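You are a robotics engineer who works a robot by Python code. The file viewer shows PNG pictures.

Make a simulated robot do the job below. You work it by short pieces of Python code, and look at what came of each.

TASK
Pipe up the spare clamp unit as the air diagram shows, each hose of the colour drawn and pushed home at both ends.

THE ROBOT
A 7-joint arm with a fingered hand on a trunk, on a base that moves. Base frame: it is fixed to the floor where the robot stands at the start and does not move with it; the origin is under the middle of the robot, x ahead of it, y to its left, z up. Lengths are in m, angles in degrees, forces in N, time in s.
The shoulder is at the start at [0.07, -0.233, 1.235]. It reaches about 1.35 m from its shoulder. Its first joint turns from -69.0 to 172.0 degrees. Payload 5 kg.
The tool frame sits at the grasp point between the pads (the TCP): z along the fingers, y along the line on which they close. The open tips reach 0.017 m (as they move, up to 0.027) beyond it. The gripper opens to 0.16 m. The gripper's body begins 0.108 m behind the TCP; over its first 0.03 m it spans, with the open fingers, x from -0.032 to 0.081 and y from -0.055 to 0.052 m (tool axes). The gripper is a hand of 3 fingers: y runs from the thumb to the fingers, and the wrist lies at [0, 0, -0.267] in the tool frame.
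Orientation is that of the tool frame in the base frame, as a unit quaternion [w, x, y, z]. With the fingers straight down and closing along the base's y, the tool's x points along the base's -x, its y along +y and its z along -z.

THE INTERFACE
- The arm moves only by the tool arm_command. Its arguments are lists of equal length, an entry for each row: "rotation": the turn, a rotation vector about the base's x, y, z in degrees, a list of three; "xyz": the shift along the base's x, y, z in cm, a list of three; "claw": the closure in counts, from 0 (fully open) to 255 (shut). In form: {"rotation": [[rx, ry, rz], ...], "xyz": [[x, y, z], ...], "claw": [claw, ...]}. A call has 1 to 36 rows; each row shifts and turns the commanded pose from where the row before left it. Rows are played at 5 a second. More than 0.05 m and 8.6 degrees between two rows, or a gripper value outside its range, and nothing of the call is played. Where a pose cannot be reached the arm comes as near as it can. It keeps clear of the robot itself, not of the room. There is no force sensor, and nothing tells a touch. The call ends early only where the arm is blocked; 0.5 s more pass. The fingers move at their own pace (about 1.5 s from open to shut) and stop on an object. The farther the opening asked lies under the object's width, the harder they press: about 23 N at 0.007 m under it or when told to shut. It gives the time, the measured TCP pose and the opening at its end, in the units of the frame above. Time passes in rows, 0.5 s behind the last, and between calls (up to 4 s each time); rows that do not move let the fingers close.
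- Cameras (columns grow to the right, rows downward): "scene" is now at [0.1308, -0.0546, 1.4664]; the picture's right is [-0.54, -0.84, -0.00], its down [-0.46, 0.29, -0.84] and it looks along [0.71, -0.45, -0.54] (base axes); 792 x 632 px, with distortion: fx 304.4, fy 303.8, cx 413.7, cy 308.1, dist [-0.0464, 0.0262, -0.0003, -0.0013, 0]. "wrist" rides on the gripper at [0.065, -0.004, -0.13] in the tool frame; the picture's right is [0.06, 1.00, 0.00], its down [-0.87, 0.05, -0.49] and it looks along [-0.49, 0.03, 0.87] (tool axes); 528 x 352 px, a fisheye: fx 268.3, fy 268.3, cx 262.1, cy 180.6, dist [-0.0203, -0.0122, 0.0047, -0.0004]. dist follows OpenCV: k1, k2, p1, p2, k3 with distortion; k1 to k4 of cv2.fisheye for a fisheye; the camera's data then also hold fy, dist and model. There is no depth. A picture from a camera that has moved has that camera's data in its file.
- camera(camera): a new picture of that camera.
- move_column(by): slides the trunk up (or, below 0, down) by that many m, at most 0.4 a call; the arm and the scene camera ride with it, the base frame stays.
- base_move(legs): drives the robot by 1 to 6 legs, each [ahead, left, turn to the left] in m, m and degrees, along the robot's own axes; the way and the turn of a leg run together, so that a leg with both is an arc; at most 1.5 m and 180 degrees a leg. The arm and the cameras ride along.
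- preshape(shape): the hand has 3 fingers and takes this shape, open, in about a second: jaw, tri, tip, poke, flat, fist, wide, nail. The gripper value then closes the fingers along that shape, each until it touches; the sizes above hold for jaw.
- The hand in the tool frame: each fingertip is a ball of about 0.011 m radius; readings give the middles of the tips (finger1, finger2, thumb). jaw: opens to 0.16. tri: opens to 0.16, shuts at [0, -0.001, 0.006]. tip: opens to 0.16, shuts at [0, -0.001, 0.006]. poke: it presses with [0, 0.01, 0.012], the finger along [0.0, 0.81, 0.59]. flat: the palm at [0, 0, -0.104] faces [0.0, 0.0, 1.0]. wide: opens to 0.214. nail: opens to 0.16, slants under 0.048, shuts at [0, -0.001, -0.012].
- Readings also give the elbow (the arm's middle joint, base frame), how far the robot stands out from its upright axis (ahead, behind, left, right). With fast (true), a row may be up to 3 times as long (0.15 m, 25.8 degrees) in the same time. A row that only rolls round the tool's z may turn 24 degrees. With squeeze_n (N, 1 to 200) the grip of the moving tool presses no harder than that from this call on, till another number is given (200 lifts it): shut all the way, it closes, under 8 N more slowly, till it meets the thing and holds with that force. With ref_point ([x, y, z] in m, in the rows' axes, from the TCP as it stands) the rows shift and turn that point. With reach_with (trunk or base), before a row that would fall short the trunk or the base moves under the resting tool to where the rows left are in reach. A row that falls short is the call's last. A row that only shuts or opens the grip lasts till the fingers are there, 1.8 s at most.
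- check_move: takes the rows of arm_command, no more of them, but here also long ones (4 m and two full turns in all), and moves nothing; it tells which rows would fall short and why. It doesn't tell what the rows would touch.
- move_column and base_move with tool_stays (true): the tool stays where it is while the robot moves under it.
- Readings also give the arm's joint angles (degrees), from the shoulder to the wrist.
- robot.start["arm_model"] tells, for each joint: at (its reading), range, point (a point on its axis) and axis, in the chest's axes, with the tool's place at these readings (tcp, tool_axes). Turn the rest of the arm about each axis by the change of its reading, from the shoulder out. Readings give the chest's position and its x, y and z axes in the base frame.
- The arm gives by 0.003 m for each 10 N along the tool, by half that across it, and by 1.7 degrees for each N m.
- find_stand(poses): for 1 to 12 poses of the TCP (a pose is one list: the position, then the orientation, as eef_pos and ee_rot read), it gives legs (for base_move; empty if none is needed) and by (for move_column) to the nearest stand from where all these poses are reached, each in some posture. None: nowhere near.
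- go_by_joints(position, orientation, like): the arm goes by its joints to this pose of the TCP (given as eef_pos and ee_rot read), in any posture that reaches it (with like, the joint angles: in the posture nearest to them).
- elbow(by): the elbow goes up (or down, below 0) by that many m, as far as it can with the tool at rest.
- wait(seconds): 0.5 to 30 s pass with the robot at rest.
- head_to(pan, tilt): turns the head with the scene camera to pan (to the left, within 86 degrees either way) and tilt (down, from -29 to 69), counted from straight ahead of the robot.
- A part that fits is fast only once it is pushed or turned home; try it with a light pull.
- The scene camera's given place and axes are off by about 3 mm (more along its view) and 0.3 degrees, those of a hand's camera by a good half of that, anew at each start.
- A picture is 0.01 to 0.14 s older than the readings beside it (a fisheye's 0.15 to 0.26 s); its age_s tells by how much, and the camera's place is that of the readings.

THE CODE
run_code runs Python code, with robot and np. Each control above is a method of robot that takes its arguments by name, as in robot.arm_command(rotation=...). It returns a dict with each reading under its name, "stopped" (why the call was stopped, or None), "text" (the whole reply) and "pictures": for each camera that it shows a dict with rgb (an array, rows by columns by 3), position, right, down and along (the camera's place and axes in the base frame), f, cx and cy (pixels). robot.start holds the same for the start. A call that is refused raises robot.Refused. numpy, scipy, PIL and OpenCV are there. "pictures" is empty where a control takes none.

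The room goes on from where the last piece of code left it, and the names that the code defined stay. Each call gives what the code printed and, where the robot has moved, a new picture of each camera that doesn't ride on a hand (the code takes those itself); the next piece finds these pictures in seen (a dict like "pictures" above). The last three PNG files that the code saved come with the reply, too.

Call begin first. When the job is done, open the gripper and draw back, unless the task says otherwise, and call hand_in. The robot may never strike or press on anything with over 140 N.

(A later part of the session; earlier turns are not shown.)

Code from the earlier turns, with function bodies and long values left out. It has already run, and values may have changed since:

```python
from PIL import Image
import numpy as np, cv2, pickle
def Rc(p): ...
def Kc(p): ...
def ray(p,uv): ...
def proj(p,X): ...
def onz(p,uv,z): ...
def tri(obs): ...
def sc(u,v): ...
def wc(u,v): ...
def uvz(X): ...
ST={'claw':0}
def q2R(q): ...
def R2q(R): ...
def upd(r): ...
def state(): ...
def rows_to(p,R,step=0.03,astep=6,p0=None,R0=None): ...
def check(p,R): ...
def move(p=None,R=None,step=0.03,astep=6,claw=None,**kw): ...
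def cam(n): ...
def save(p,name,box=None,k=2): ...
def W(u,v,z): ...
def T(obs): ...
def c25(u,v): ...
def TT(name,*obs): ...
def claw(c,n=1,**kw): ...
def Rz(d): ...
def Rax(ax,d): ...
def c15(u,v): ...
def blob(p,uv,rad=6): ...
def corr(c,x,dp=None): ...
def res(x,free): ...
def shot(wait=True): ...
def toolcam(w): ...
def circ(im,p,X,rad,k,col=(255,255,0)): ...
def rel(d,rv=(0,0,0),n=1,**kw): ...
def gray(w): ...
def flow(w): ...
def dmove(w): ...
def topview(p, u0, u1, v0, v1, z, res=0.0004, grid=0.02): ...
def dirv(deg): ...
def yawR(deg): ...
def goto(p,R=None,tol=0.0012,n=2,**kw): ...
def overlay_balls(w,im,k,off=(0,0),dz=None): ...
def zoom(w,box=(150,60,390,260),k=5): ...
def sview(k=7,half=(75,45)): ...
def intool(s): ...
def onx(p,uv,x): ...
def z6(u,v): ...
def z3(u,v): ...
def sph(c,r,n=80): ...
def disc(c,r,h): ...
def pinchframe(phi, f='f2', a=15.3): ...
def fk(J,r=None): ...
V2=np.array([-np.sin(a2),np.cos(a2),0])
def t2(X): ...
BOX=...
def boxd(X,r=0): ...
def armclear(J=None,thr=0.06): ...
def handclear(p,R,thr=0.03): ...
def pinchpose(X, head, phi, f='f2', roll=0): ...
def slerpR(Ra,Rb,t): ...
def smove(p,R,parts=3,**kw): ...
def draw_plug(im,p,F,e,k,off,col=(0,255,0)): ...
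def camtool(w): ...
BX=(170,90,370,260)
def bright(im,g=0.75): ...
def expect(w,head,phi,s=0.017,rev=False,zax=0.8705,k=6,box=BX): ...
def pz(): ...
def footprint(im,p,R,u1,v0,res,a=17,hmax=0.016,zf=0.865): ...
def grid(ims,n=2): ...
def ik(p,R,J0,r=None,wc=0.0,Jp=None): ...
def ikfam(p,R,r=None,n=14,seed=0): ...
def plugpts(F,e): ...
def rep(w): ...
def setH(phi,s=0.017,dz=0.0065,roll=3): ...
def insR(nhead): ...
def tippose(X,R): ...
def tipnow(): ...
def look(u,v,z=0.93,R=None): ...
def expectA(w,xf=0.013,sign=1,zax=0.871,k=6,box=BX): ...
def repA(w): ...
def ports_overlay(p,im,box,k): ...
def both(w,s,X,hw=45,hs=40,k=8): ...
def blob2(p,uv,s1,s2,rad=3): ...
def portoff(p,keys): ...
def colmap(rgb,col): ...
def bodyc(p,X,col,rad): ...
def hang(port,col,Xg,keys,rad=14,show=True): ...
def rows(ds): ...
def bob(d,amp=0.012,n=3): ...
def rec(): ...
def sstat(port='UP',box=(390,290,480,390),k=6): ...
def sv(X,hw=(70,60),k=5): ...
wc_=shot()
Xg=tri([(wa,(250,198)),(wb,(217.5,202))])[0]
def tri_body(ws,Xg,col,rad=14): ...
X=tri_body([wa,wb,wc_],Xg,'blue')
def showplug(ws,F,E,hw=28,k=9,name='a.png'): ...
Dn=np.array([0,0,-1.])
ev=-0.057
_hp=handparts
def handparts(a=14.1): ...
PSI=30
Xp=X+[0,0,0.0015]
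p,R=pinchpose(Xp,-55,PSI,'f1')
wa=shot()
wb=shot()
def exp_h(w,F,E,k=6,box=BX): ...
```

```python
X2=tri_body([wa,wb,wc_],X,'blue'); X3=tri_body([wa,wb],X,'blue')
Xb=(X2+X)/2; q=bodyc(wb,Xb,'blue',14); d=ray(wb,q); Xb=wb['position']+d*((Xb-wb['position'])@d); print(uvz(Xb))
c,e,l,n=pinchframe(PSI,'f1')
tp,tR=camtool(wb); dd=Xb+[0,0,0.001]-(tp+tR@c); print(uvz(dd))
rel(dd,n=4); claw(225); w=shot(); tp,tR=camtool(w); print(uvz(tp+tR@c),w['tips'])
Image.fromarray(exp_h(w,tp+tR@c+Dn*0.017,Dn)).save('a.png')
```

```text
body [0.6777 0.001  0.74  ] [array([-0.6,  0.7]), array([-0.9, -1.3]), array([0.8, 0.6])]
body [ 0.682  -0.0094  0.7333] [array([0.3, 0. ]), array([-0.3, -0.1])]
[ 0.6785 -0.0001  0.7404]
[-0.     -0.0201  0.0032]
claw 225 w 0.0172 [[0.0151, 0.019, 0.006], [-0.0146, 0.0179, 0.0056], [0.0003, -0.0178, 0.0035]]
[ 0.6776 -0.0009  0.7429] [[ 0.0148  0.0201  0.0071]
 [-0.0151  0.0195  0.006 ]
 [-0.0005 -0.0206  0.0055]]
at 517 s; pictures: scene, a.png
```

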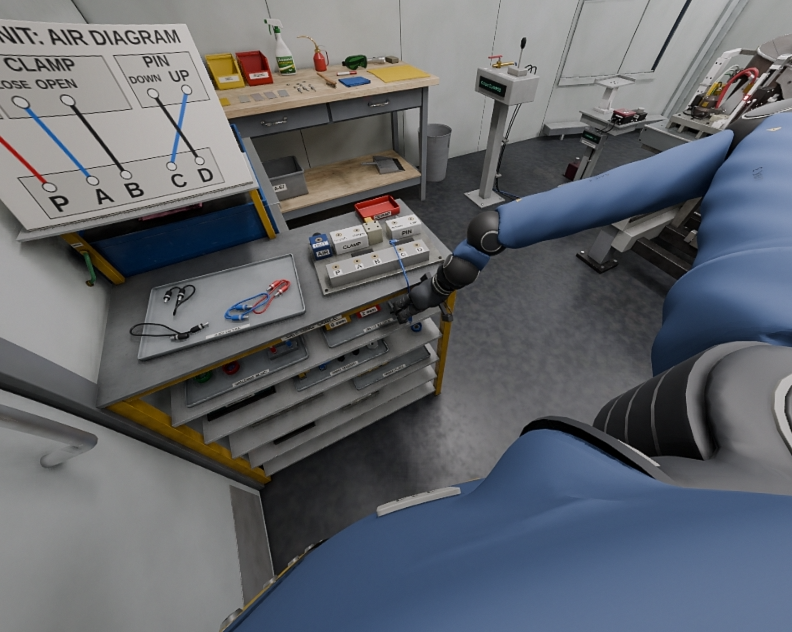

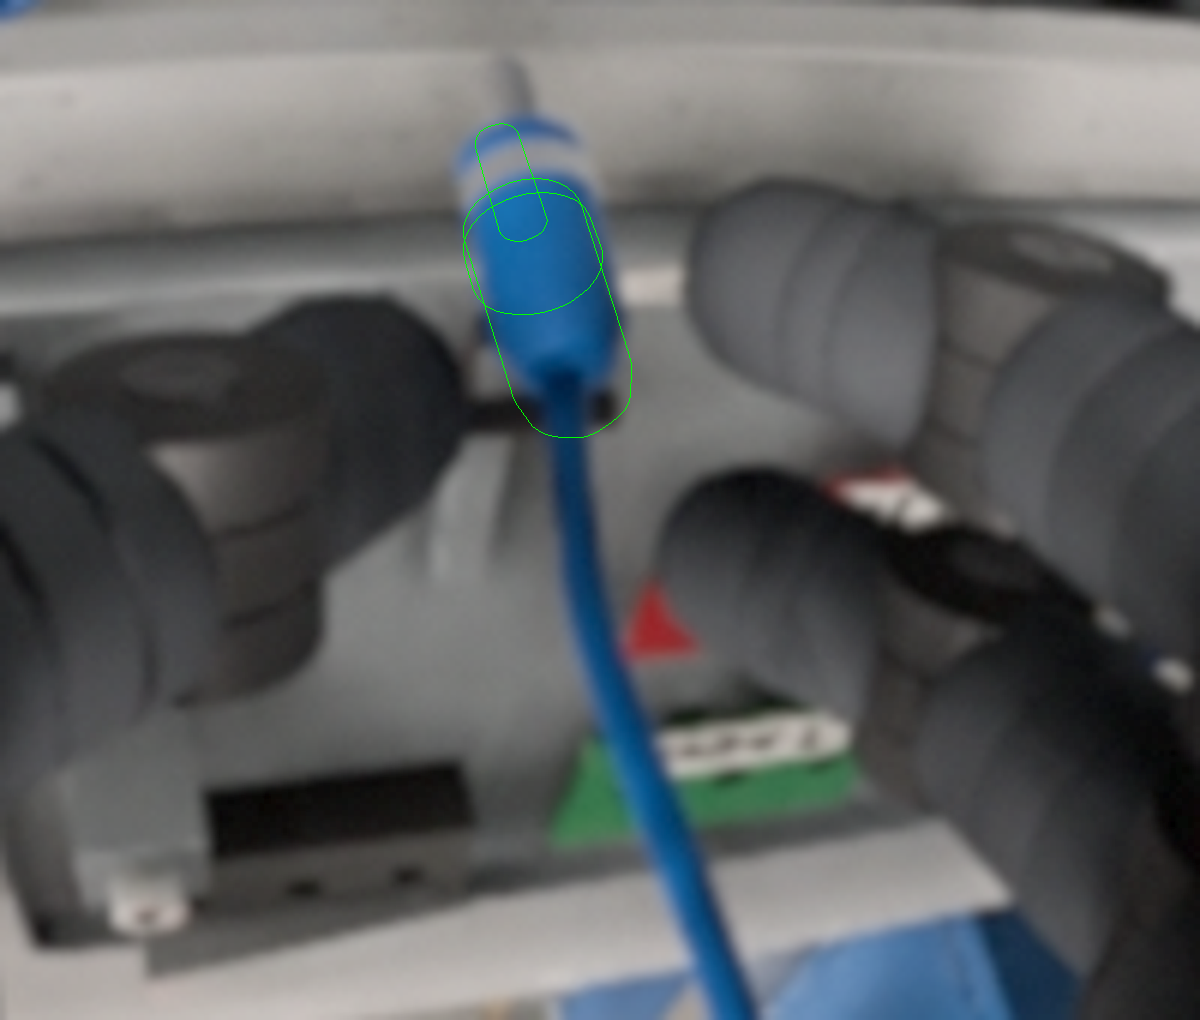

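```python
s=cam('scene'); os_=portoff(s,['A','B','C','D']); print(os_)
s['tp']=tp; s['tR']=tR; s['tips']=w['tips']
q=proj(s,Xb).astype(int); b=(q[0]-30,q[1]-35,q[0]+30,q[1]+25); im=bright(zoom(s,b,14),0.6); draw_plug(im,s,tp+tR@c+Dn*0.017,Dn,14,np.array(b[:2])-os_); overlay_balls(s,im,14,np.array(b[:2])-os_); Image.fromarray(im).save('a.png')
qw=bodyc(w,Xb,'blue',20); print(qw, proj(w,Xb))
for dv in (0,0.002,0.004,0.006,0.008):
    d=ray(w,qw); t=((Xb+V2*dv-w['position'])@V2)/(d@V2); Y=w['position']+d*t; print(dv,uvz(Y),proj(s,Y)+os_)
print(bodyc(s,Xb,'blue',5))
```

```text
[ 0.5272 -0.9445]
[259.0276 134.2955] [263.9244 143.1482]
0 [ 0.6772 -0.0002  0.7331] [409.466  316.5599]
0.002 [0.6763 0.0017 0.7351] [410.0066 316.5312]
0.004 [0.6754 0.0037 0.737 ] [410.55   316.5023]
0.006 [0.6745 0.0056 0.7389] [411.0963 316.4733]
0.008 [0.6736 0.0075 0.7408] [411.6456 316.4441]
[409.7316 318.8968]
at 517 s; pictures: a.png
```

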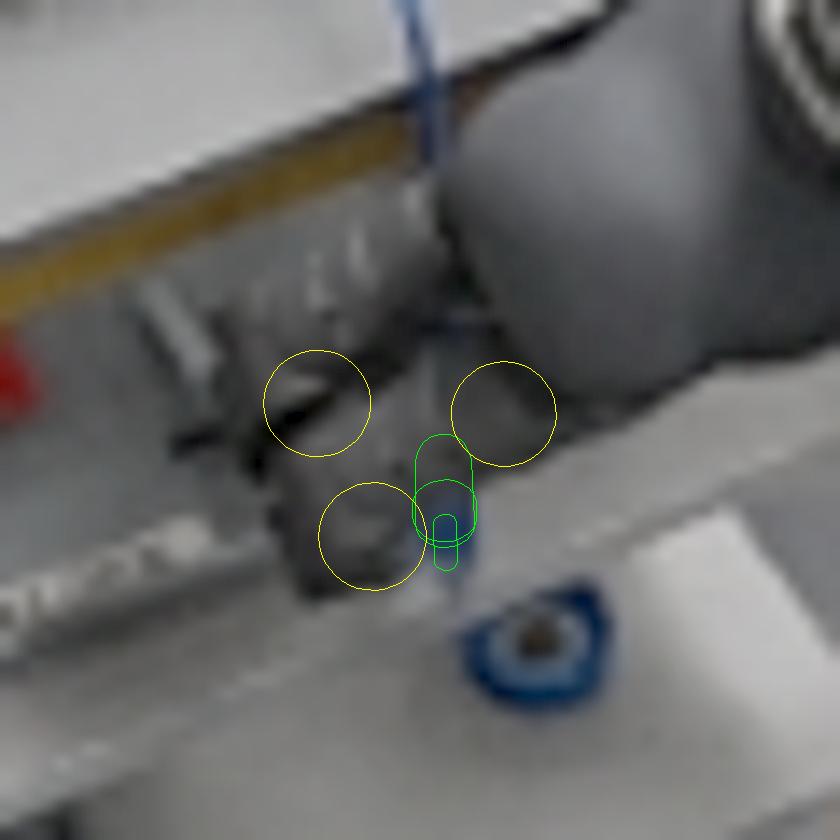

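```python
state()
```

```text
at 518 s; pictures: scene
```

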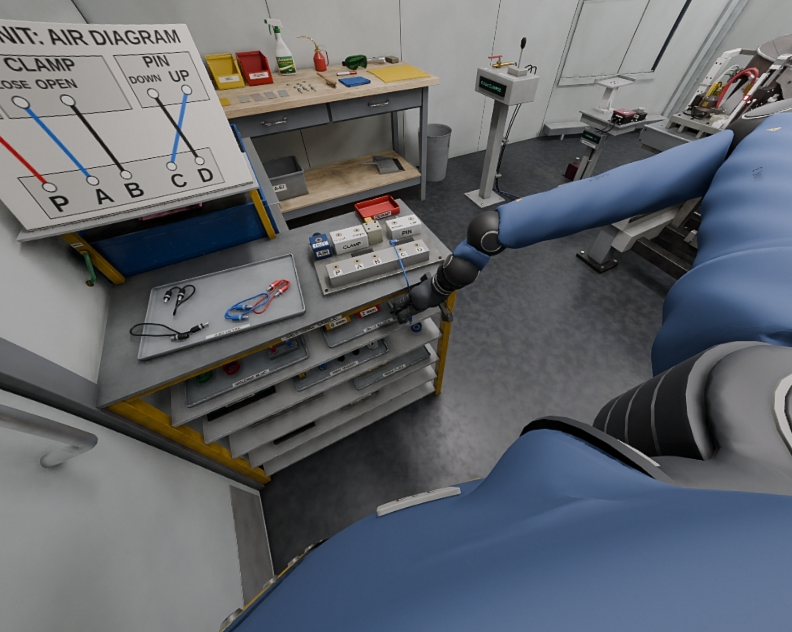

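```python
c,e,l,n=pinchframe(30,'f1')
print(c,e,l,n)
w=shot()
print(uvz(ST['p']+ST['R']@c), ST['r']['joint angles'], ST['r']['fingertips'])
save(exp_h(w,w['tp']+w['tR']@c+Dn*0.017,Dn),'a.png',k=1)
save(w,'b.png',k=2)
```

```text
[ 0.0075 -0.0008  0.0054] [-0.7705  0.3956  0.4998] [0.4695 0.8826 0.025 ] [-0.4313  0.254  -0.8658]
[ 0.6772 -0.0001  0.7426] [96.3, 65.0, -123.2, 130.2, -36.5, -25.8, 44.1] [[0.0148, 0.0201, 0.0071], [-0.0151, 0.0195, 0.006], [-0.0005, -0.0206, 0.0055]]
at 518 s; pictures: scene, a.png, b.png
```

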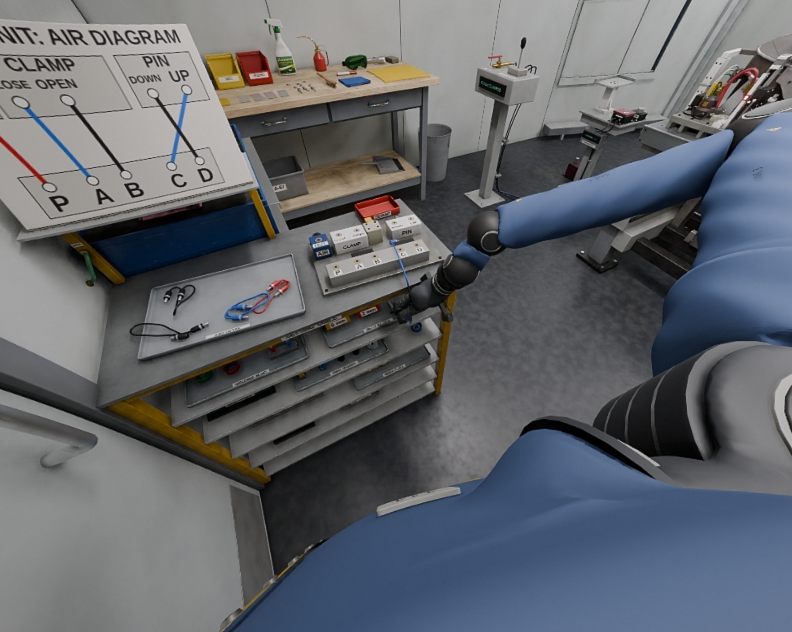

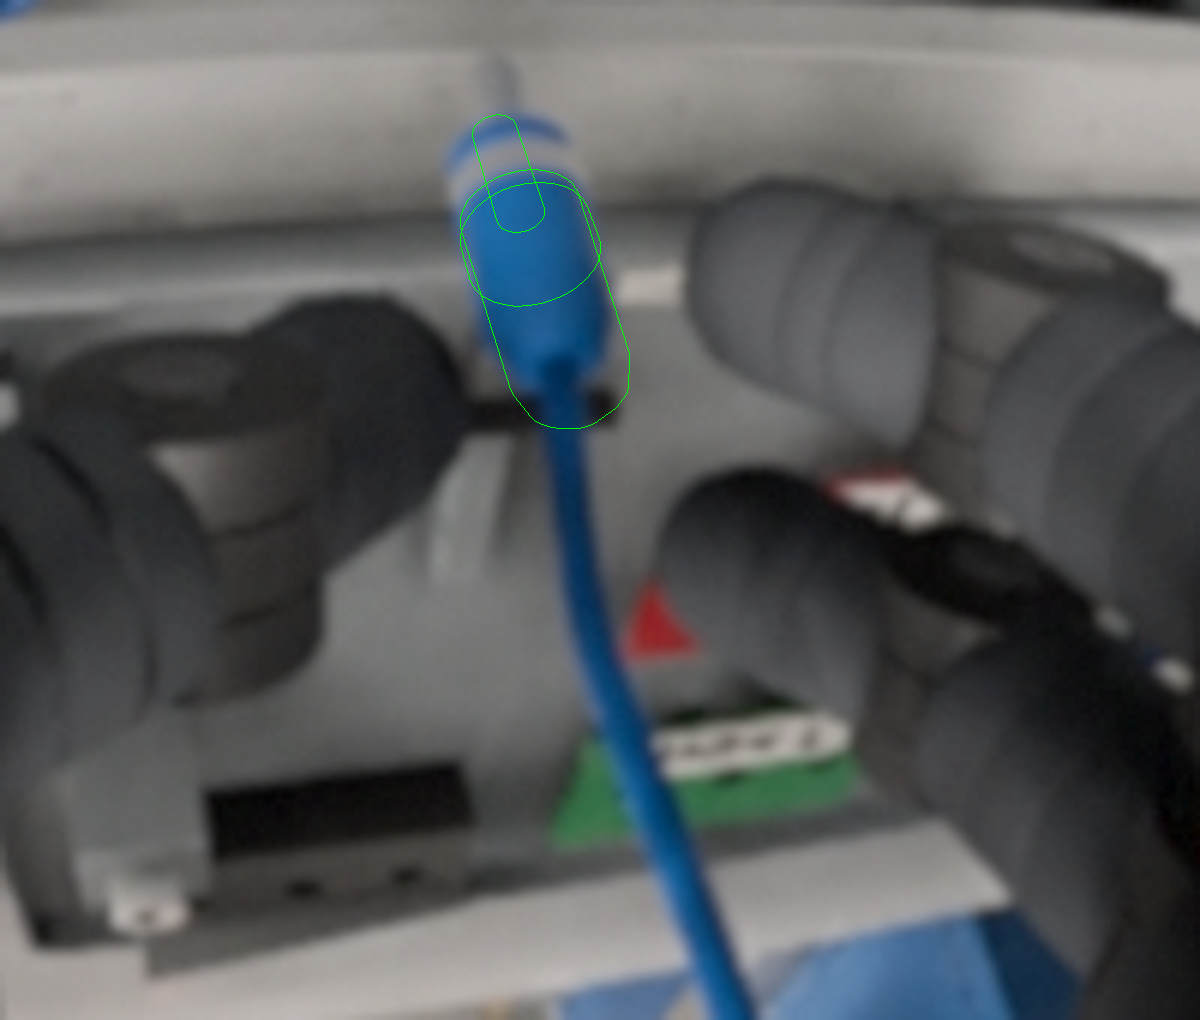

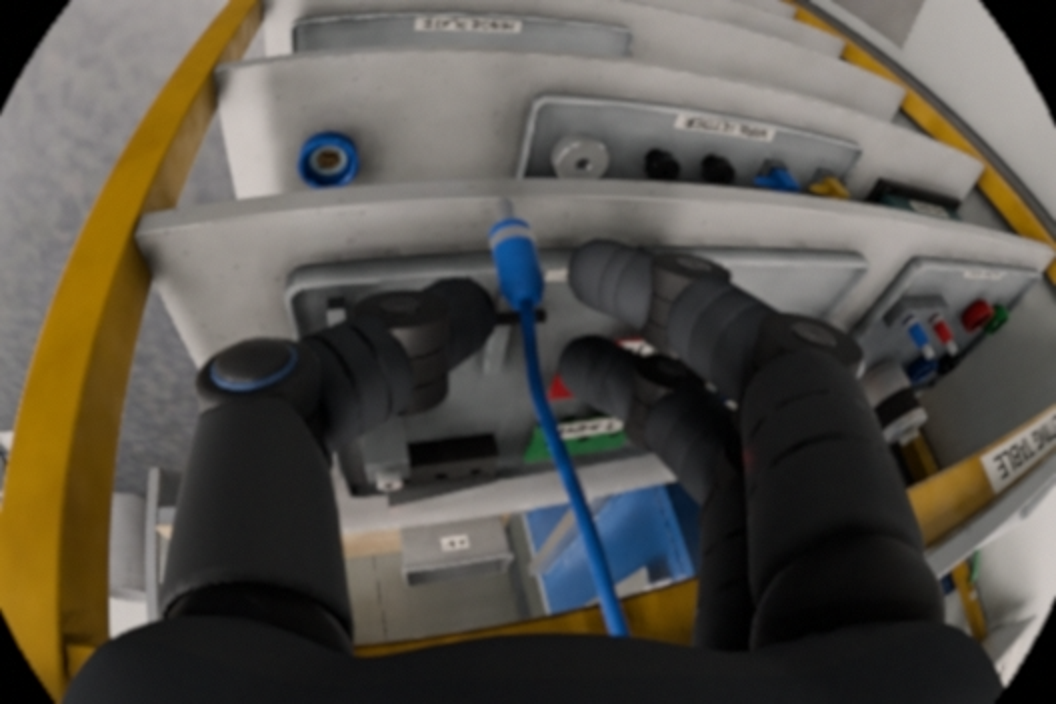

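```python
w0=w
rel([0,0,-0.0065],n=2)
w=shot(); s=cam('scene')
Xp=w['tp']+w['tR']@c
print(uvz(Xp))
Xb=tri_body([w,s],Xp+Dn*0.003,'blue',rad=10)
a=exp_h(w,Xp+Dn*0.017,Dn)
q=proj(s,Xp).astype(int); bs=(q[0]-30,q[1]-25,q[0]+30,q[1]+26)
b=bright(zoom(s,bs,20)); draw_plug(b,s,Xp+Dn*0.017,Dn,20,bs[:2])
print(a.shape,b.shape)
save(a,'a.png',k=1); save(b,'b.png',k=1)
```

```text
[0.6771 0.0007 0.7378]
body [0.6656 0.0447 0.7584] [array([ 12.3, -29.4]), array([ 0.2, -4.5])]
(1020, 1200, 3) (1020, 1200, 3)
at 520 s; pictures: scene, a.png, b.png
```

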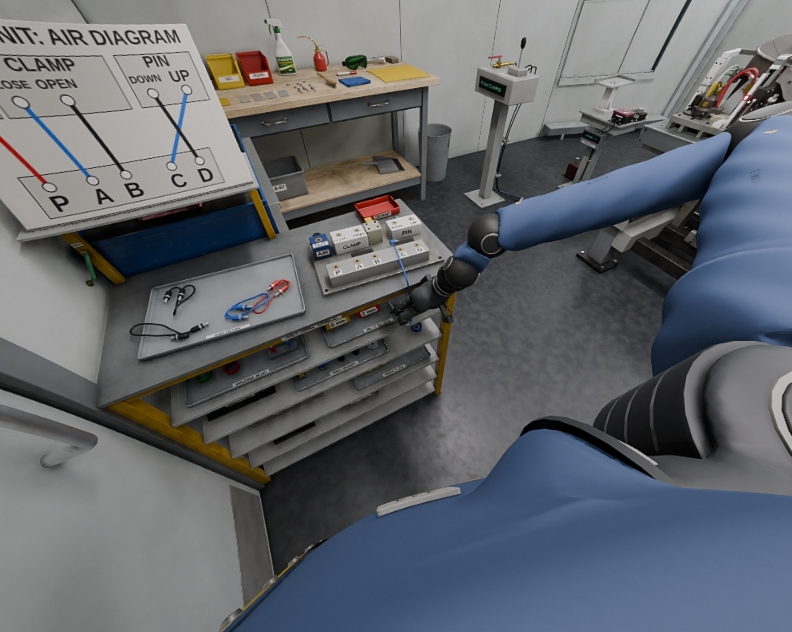

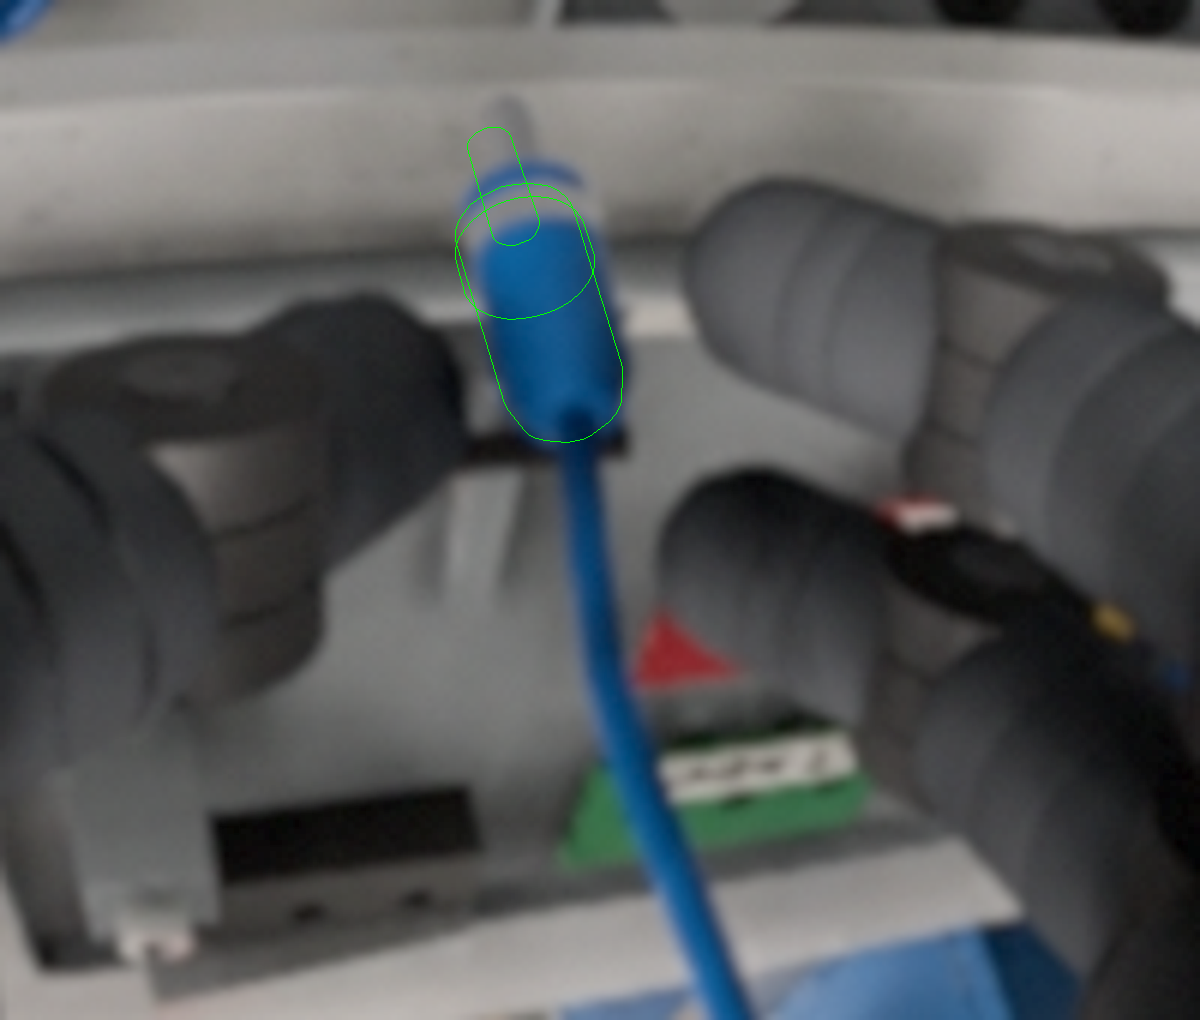

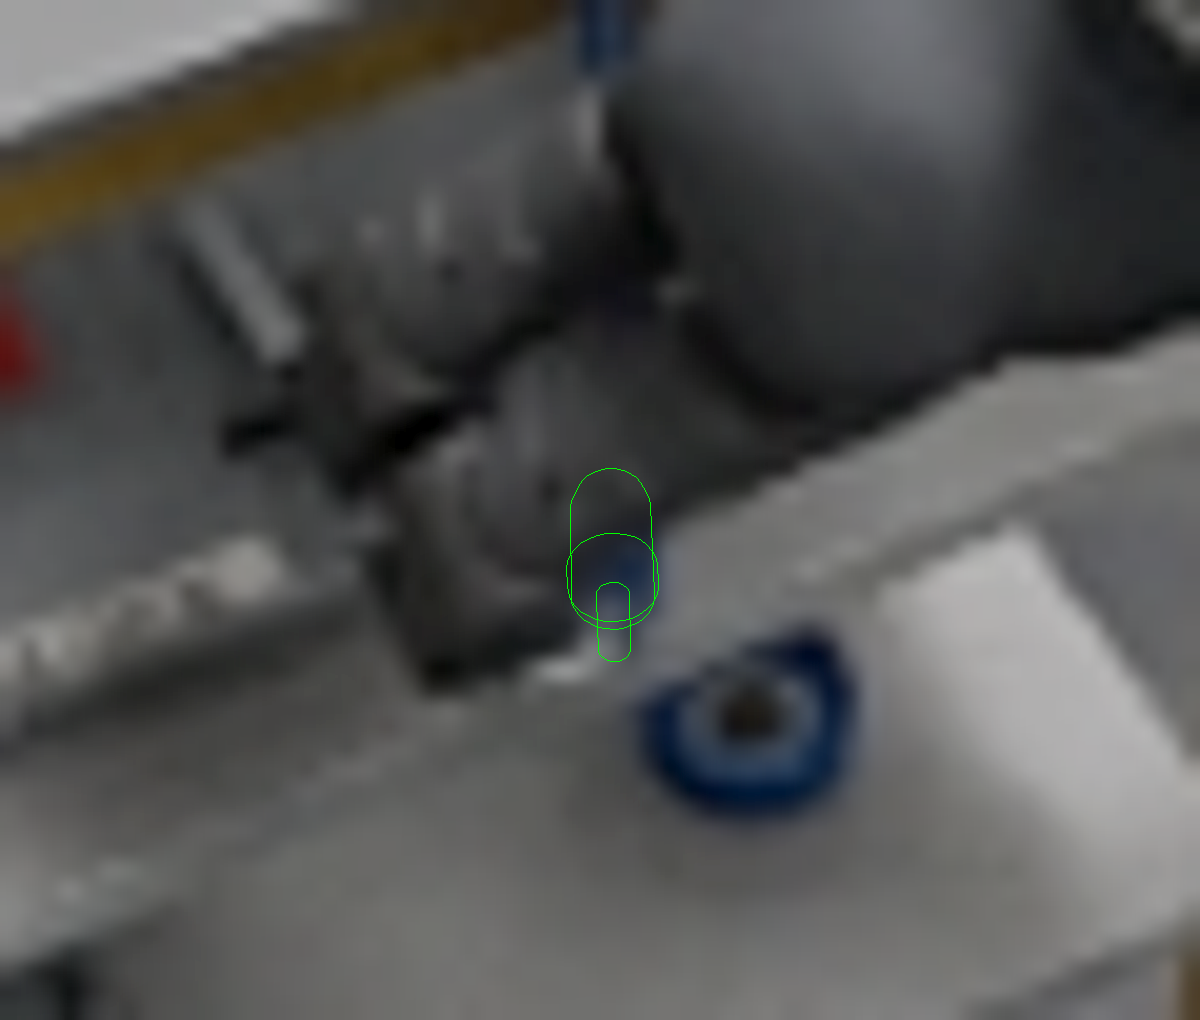

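```python
w1=w
tp,tR=camtool(w1); Xp=tp+tR@c; print(uvz(Xp))
Xc=ST['p']+ST['R']@c
p2,R2=pinchpose(Xc,-80,30,'f1'); print(handclear(p2,R2), check(p2,R2))
print(uvz(s['position']))
a=exp_h(w1,Xp+Dn*0.017,Dn,k=8,box=(200,60,300,160))
tp,tR=camtool(w0); Xp0=tp+tR@c; print(uvz(Xp0))
b=exp_h(w0,Xp0+Dn*0.017,Dn,k=8,box=(200,60,300,160))
save(np.hstack([a,b]),'a.png',k=1)
print(BX, ST['r']['fingertips'])
```

```text
[0.6779 0.0013 0.7377]
{'sh1': (0.017, 'tnail'), 'rail': (0.0, 'f2mj'), 'table': (0.012, 'f2prox')} every row is in reach
fingertips at the last pose, as now bent (base frame): [[0.651, -0.255, 0.737], [0.632, -0.275, 0.75], [0.61, -0.24, 0.735]]
[0.8833 0.5079 1.4341]
[ 0.6776 -0.001   0.7429]
(170, 90, 370, 260) [[0.0148, 0.0201, 0.0071], [-0.0151, 0.0195, 0.006], [-0.0005, -0.0206, 0.0055]]
at 520 s; pictures: scene, a.png
```

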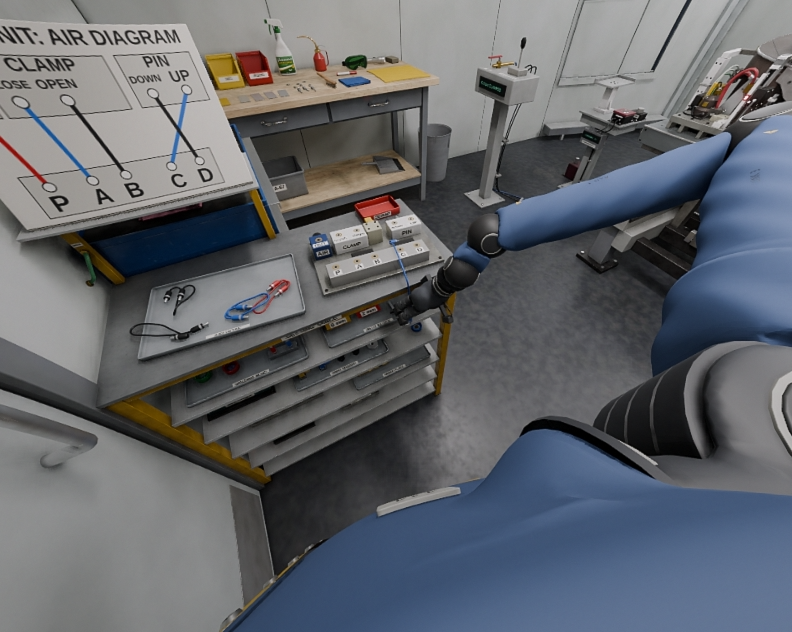

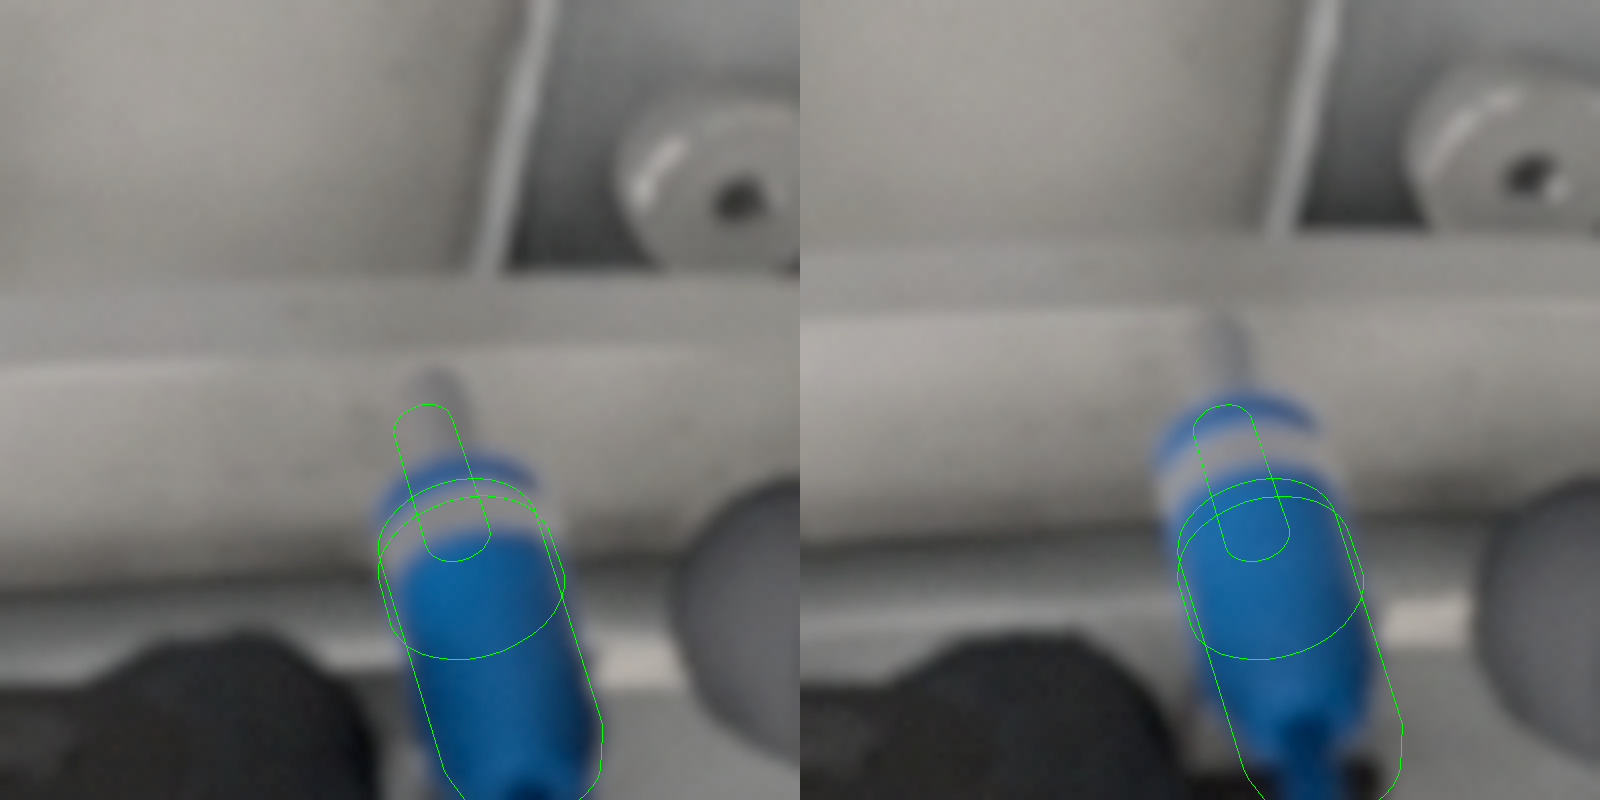

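```python
for h in (-45,-40,-35,-30):
    p2,R2=pinchpose(Xc,h,30,'f1'); print(h,handclear(p2,R2))
E=dirv(-55); print(uvz(E), uvz(ST['R']@e), uvz(ST['R']@n))
```

```text
-45 {'sh1': (0.012, 'tnail'), 'rail': (0.009, 'palm'), 'table': (0.004, 'palm')}
-40 {'sh1': (0.012, 'tnail'), 'rail': (0.003, 'palm'), 'table': (0.0, 'palm')}
-35 {'sh1': (0.011, 'tnail'), 'rail': (0.0, 'palm'), 'table': (0.0, 'palm')}
-30 {'sh1': (0.011, 'tnail'), 'rail': (0.0, 'palm'), 'table': (0.0, 'palm')}
[ 0.5736 -0.8192  0.    ] [ 0.5757 -0.8177  0.0024] [-0.0004  0.0027  1.    ]
at 520 s; pictures: none, as the robot has not moved
```

```python
rel(-E*0.002+np.array([0,0,-0.0005]),n=1)
w=shot(); tp,tR=camtool(w); Xp=tp+tR@c; print(uvz(Xp))
a=exp_h(w,Xp+Dn*0.017,Dn,k=4)
claw(255,n=1,squeeze_n=10)
w=shot(); tp,tR=camtool(w); Xp=tp+tR@c; print(uvz(Xp), ST['w'], ST['r']['fingertips'])
b=exp_h(w,Xp+Dn*0.017,Dn,k=4)
save(np.hstack([a,b]),'a.png',k=1)
```

```text
[0.6769 0.0033 0.7367]
claw 255 w 0.0008 [[0.0152, 0.014, 0.0063], [-0.0151, 0.0081, 0.0047], [0.0004, -0.0117, 0.0051]]
[0.6769 0.0033 0.7367] 0.0004 [[0.0149, 0.0156, 0.0071], [-0.0146, 0.0041, 0.0045], [0.0003, -0.011, 0.0041]]
at 522 s; pictures: scene, a.png
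```

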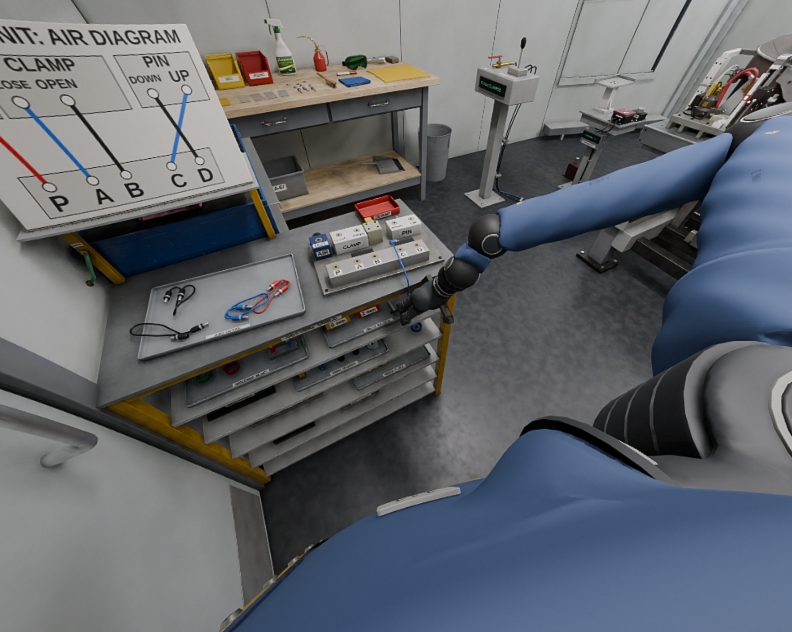

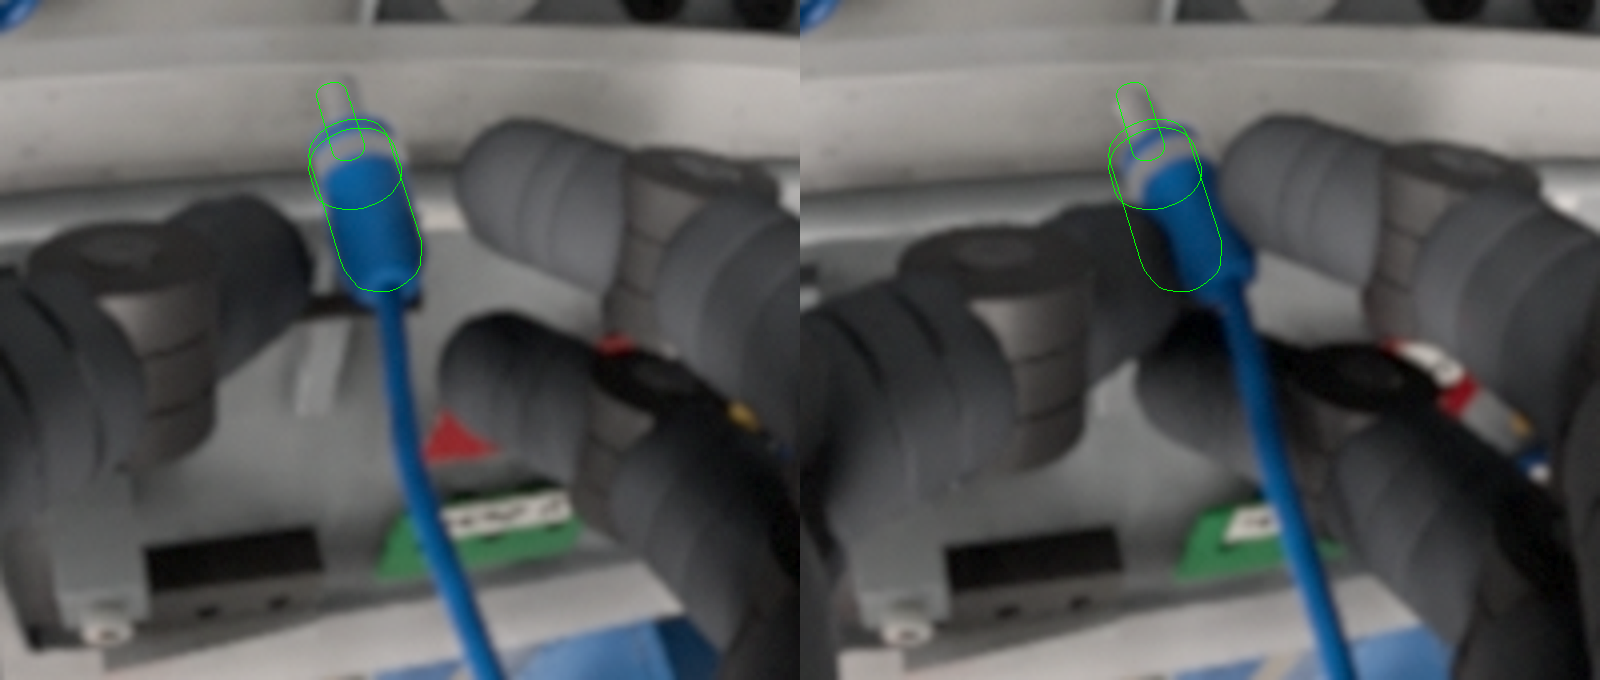

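```python
print(BOX)
wa=w
claw(255,n=3,squeeze_n=25)
w=shot(); tp,tR=camtool(w); Xp=tp+tR@c; print(uvz(Xp), ST['w'], ST['r']['fingertips'])
a=exp_h(wa,camtool(wa)[0]+camtool(wa)[1]@c+Dn*0.017,Dn,k=7,box=(210,90,320,200))
b=exp_h(w,Xp+Dn*0.017,Dn,k=7,box=(210,90,320,200))
save(np.hstack([a,b]),'a.png',k=1)
```

```text
{'shelf': (<function t2 at 0x7f9457217100>, [np.float64(0.9251053291284722), np.float64(-0.5469958645547539), 1.045], [1.4, np.float64(-0.34699586455475384), 1.075]), 'card': (<function t2 at 0x7f9457217100>, [np.float64(0.9251053291284722), np.float64(-0.5469958645547539), 1.07], [1.4, np.float64(-0.37699586455475387), 1.2]), 'card2': (<function t2 at 0x7f9457217100>, [np.float64(0.9251053291284722), np.float64(-0.5469958645547539), 1.2], [1.4, np.float64(-0.4369958645547538), 1.34]), 'post': (<function t2 at 0x7f9457217100>, [np.float64(0.9251053291284722), np.float64(-0.47699586455475385), 0.86], [np.float64(0.9651053291284722), np.float64(-0.42699586455475386), 1.06]), 'wall': (<function t2 at 0x7f9457217100>, [1.365, -2, 0], [2, 2, 3]), 'handle': (<function t2 at 0x7f9457217100>, [1.3, 0.05, 0.95], [1.4, 0.22, 1.25]), 'table': (<function t2 at 0x7f9457217100>, [0.497, -0.47, 0.85], [1.4, -0.057, 0.862]), 'manifold': (<function uvz at 0x7f945809ee80>, [0.588, -0.117, 0.86], [0.862, -0.063, 0.908]), 'blocks': (<function uvz at 0x7f945809ee80>, [0.558, -0.27, 0.86], [0.878, -0.183, 0.918]), 'rail': (<function t2 at 0x7f9457217100>, [0.51, -0.46, 0.815], [1.4, -0.065, 0.85]), 'sh1': (<function t2 at 0x7f9457217100>, [0.53, -0.45, 0.69], [1.4, -0.069, 0.712]), 'leg': (<function t2 at 0x7f9457217100>, [0.505, -0.105, 0], [0.555, -0.063, 0.85])}
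claw 255 w 0.0003 [[0.0149, 0.0156, 0.0071], [-0.0151, 0.0021, 0.0018], [-0.0001, -0.0092, 0.0038]]
[0.6769 0.0033 0.7367] 0.0002 [[0.0149, 0.0156, 0.0071], [-0.0151, 0.0021, 0.0018], [-0.0001, -0.0092, 0.0038]]
at 524 s; pictures: scene, a.png
```

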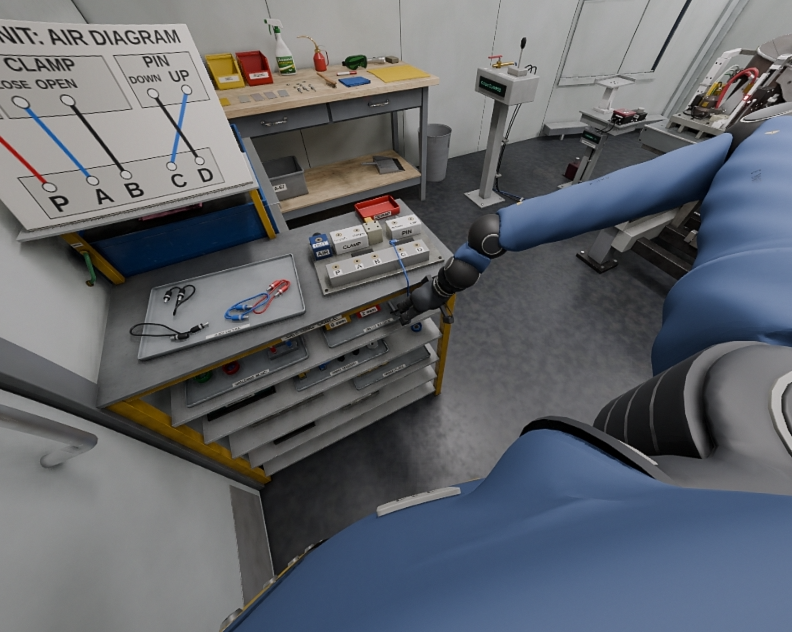

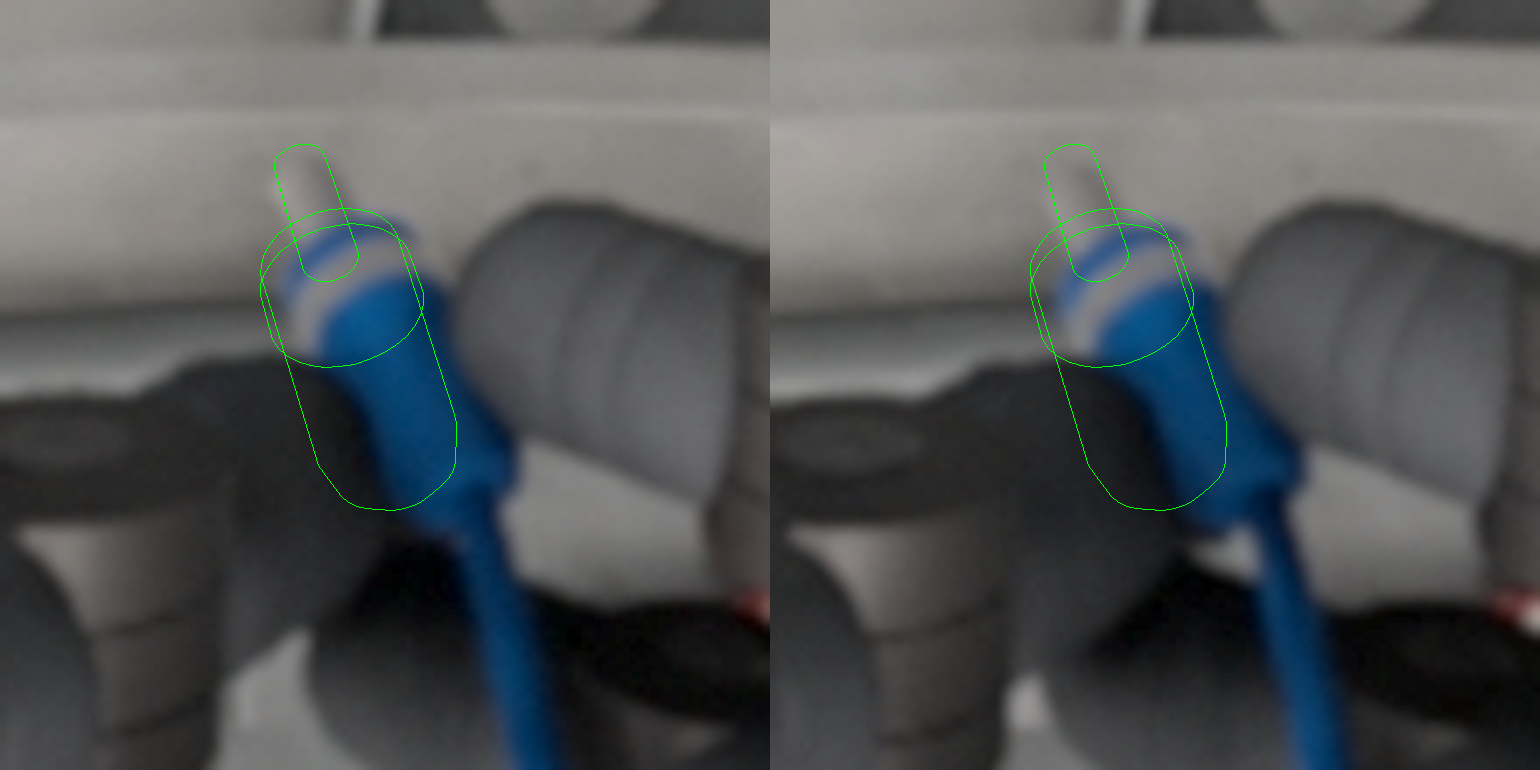

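```python
Rg=ST['R'].copy()
def pc(): return ST['p']+ST['R']@c
def mvc(X,R=None,**kw):
    R=ST['R'] if R is None else R
    return move(np.array(X)-R@c,R,**kw)
mvc(W(0.66,0.055,0.76),step=0.012)
for X in [W(0.66,0.06,0.88),W(0.66,0.03,0.98)]:
    print(handclear(X-Rg@c,Rg)); mvc(X,step=0.015); print(armclear())
w=shot(); save(w,'a.png',k=2)
```

```text
at [ 0.6314 -0.1957  0.7668] err mm [-0.8 -1.  -1.3] deg 0.0 w 0.0002 J [96.2, 70.9, -123.4, 136.0, -37.8, -28.0, 42.5]
{}
at [ 0.6345 -0.1892  0.8884] err mm [0.5 0.8 0.3] deg 0.3 w 0.0002 J [110.4, 73.1, -118.4, 142.4, -53.3, -18.3, 56.1]
{}
{}
at [ 0.6231 -0.22    0.9874] err mm [ 0.1 -2.1 -0.7] deg 0.3 w 0.0002 J [119.9, 71.0, -113.4, 140.4, -60.7, -6.4, 62.3]
{}
at 530 s; pictures: scene, a.png
```

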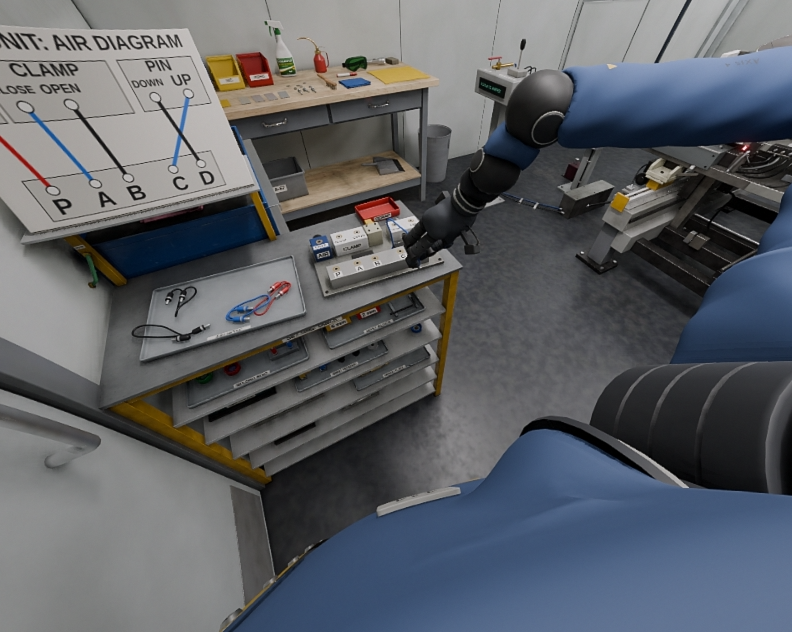

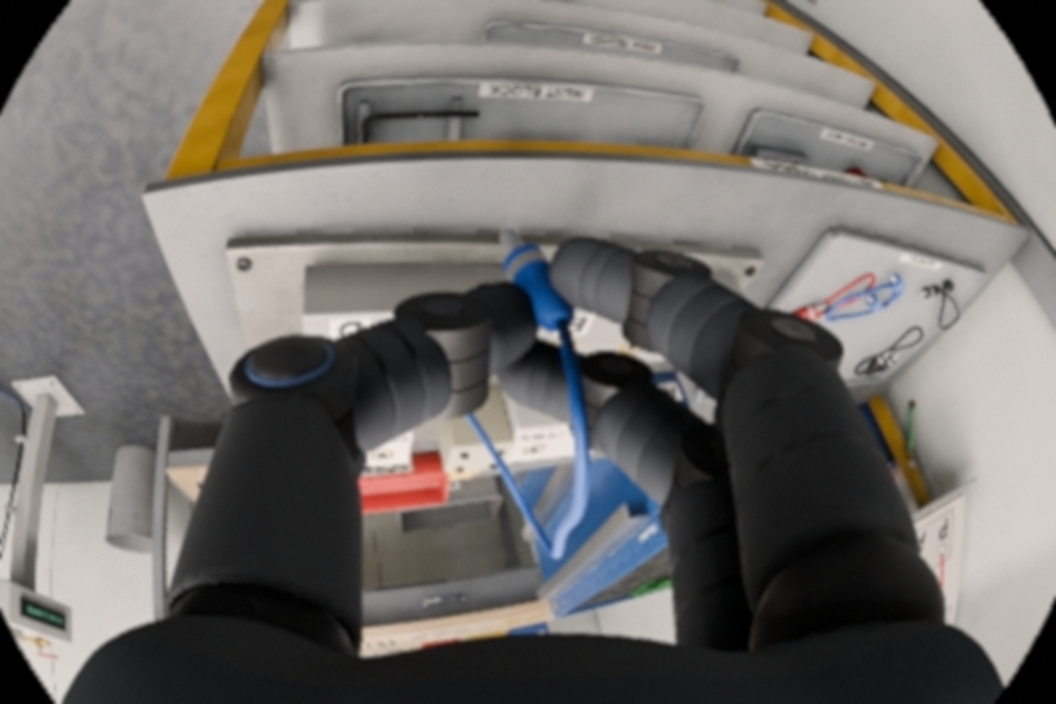

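```python
mvc(W(0.62,-0.07,1.08),step=0.015)
mvc(W(0.60,-0.10,1.19),step=0.012)
w=shot(); save(w,'a.png',k=2)
s=cam('scene'); q=proj(s,W(0.62,-0.12,1.05)).astype(int); save(bright(zoom(s,(q[0]-80,q[1]-90,q[0]+80,q[1]+70),6)),'b.png',k=1)
```

```text
at [ 0.549  -0.2948  1.0883] err mm [-0.1  1.5  0.2] deg 0.6 w 0.0002 J [124.2, 68.3, -108.5, 125.9, -65.7, 6.2, 55.1]
at [ 0.5192 -0.3167  1.1996] err mm [-0.3  0.2  1.5] deg 0.0 w 0.0002 J [131.2, 64.8, -105.7, 117.0, -72.3, 15.9, 52.0]
at 536 s; pictures: scene, a.png, b.png
```

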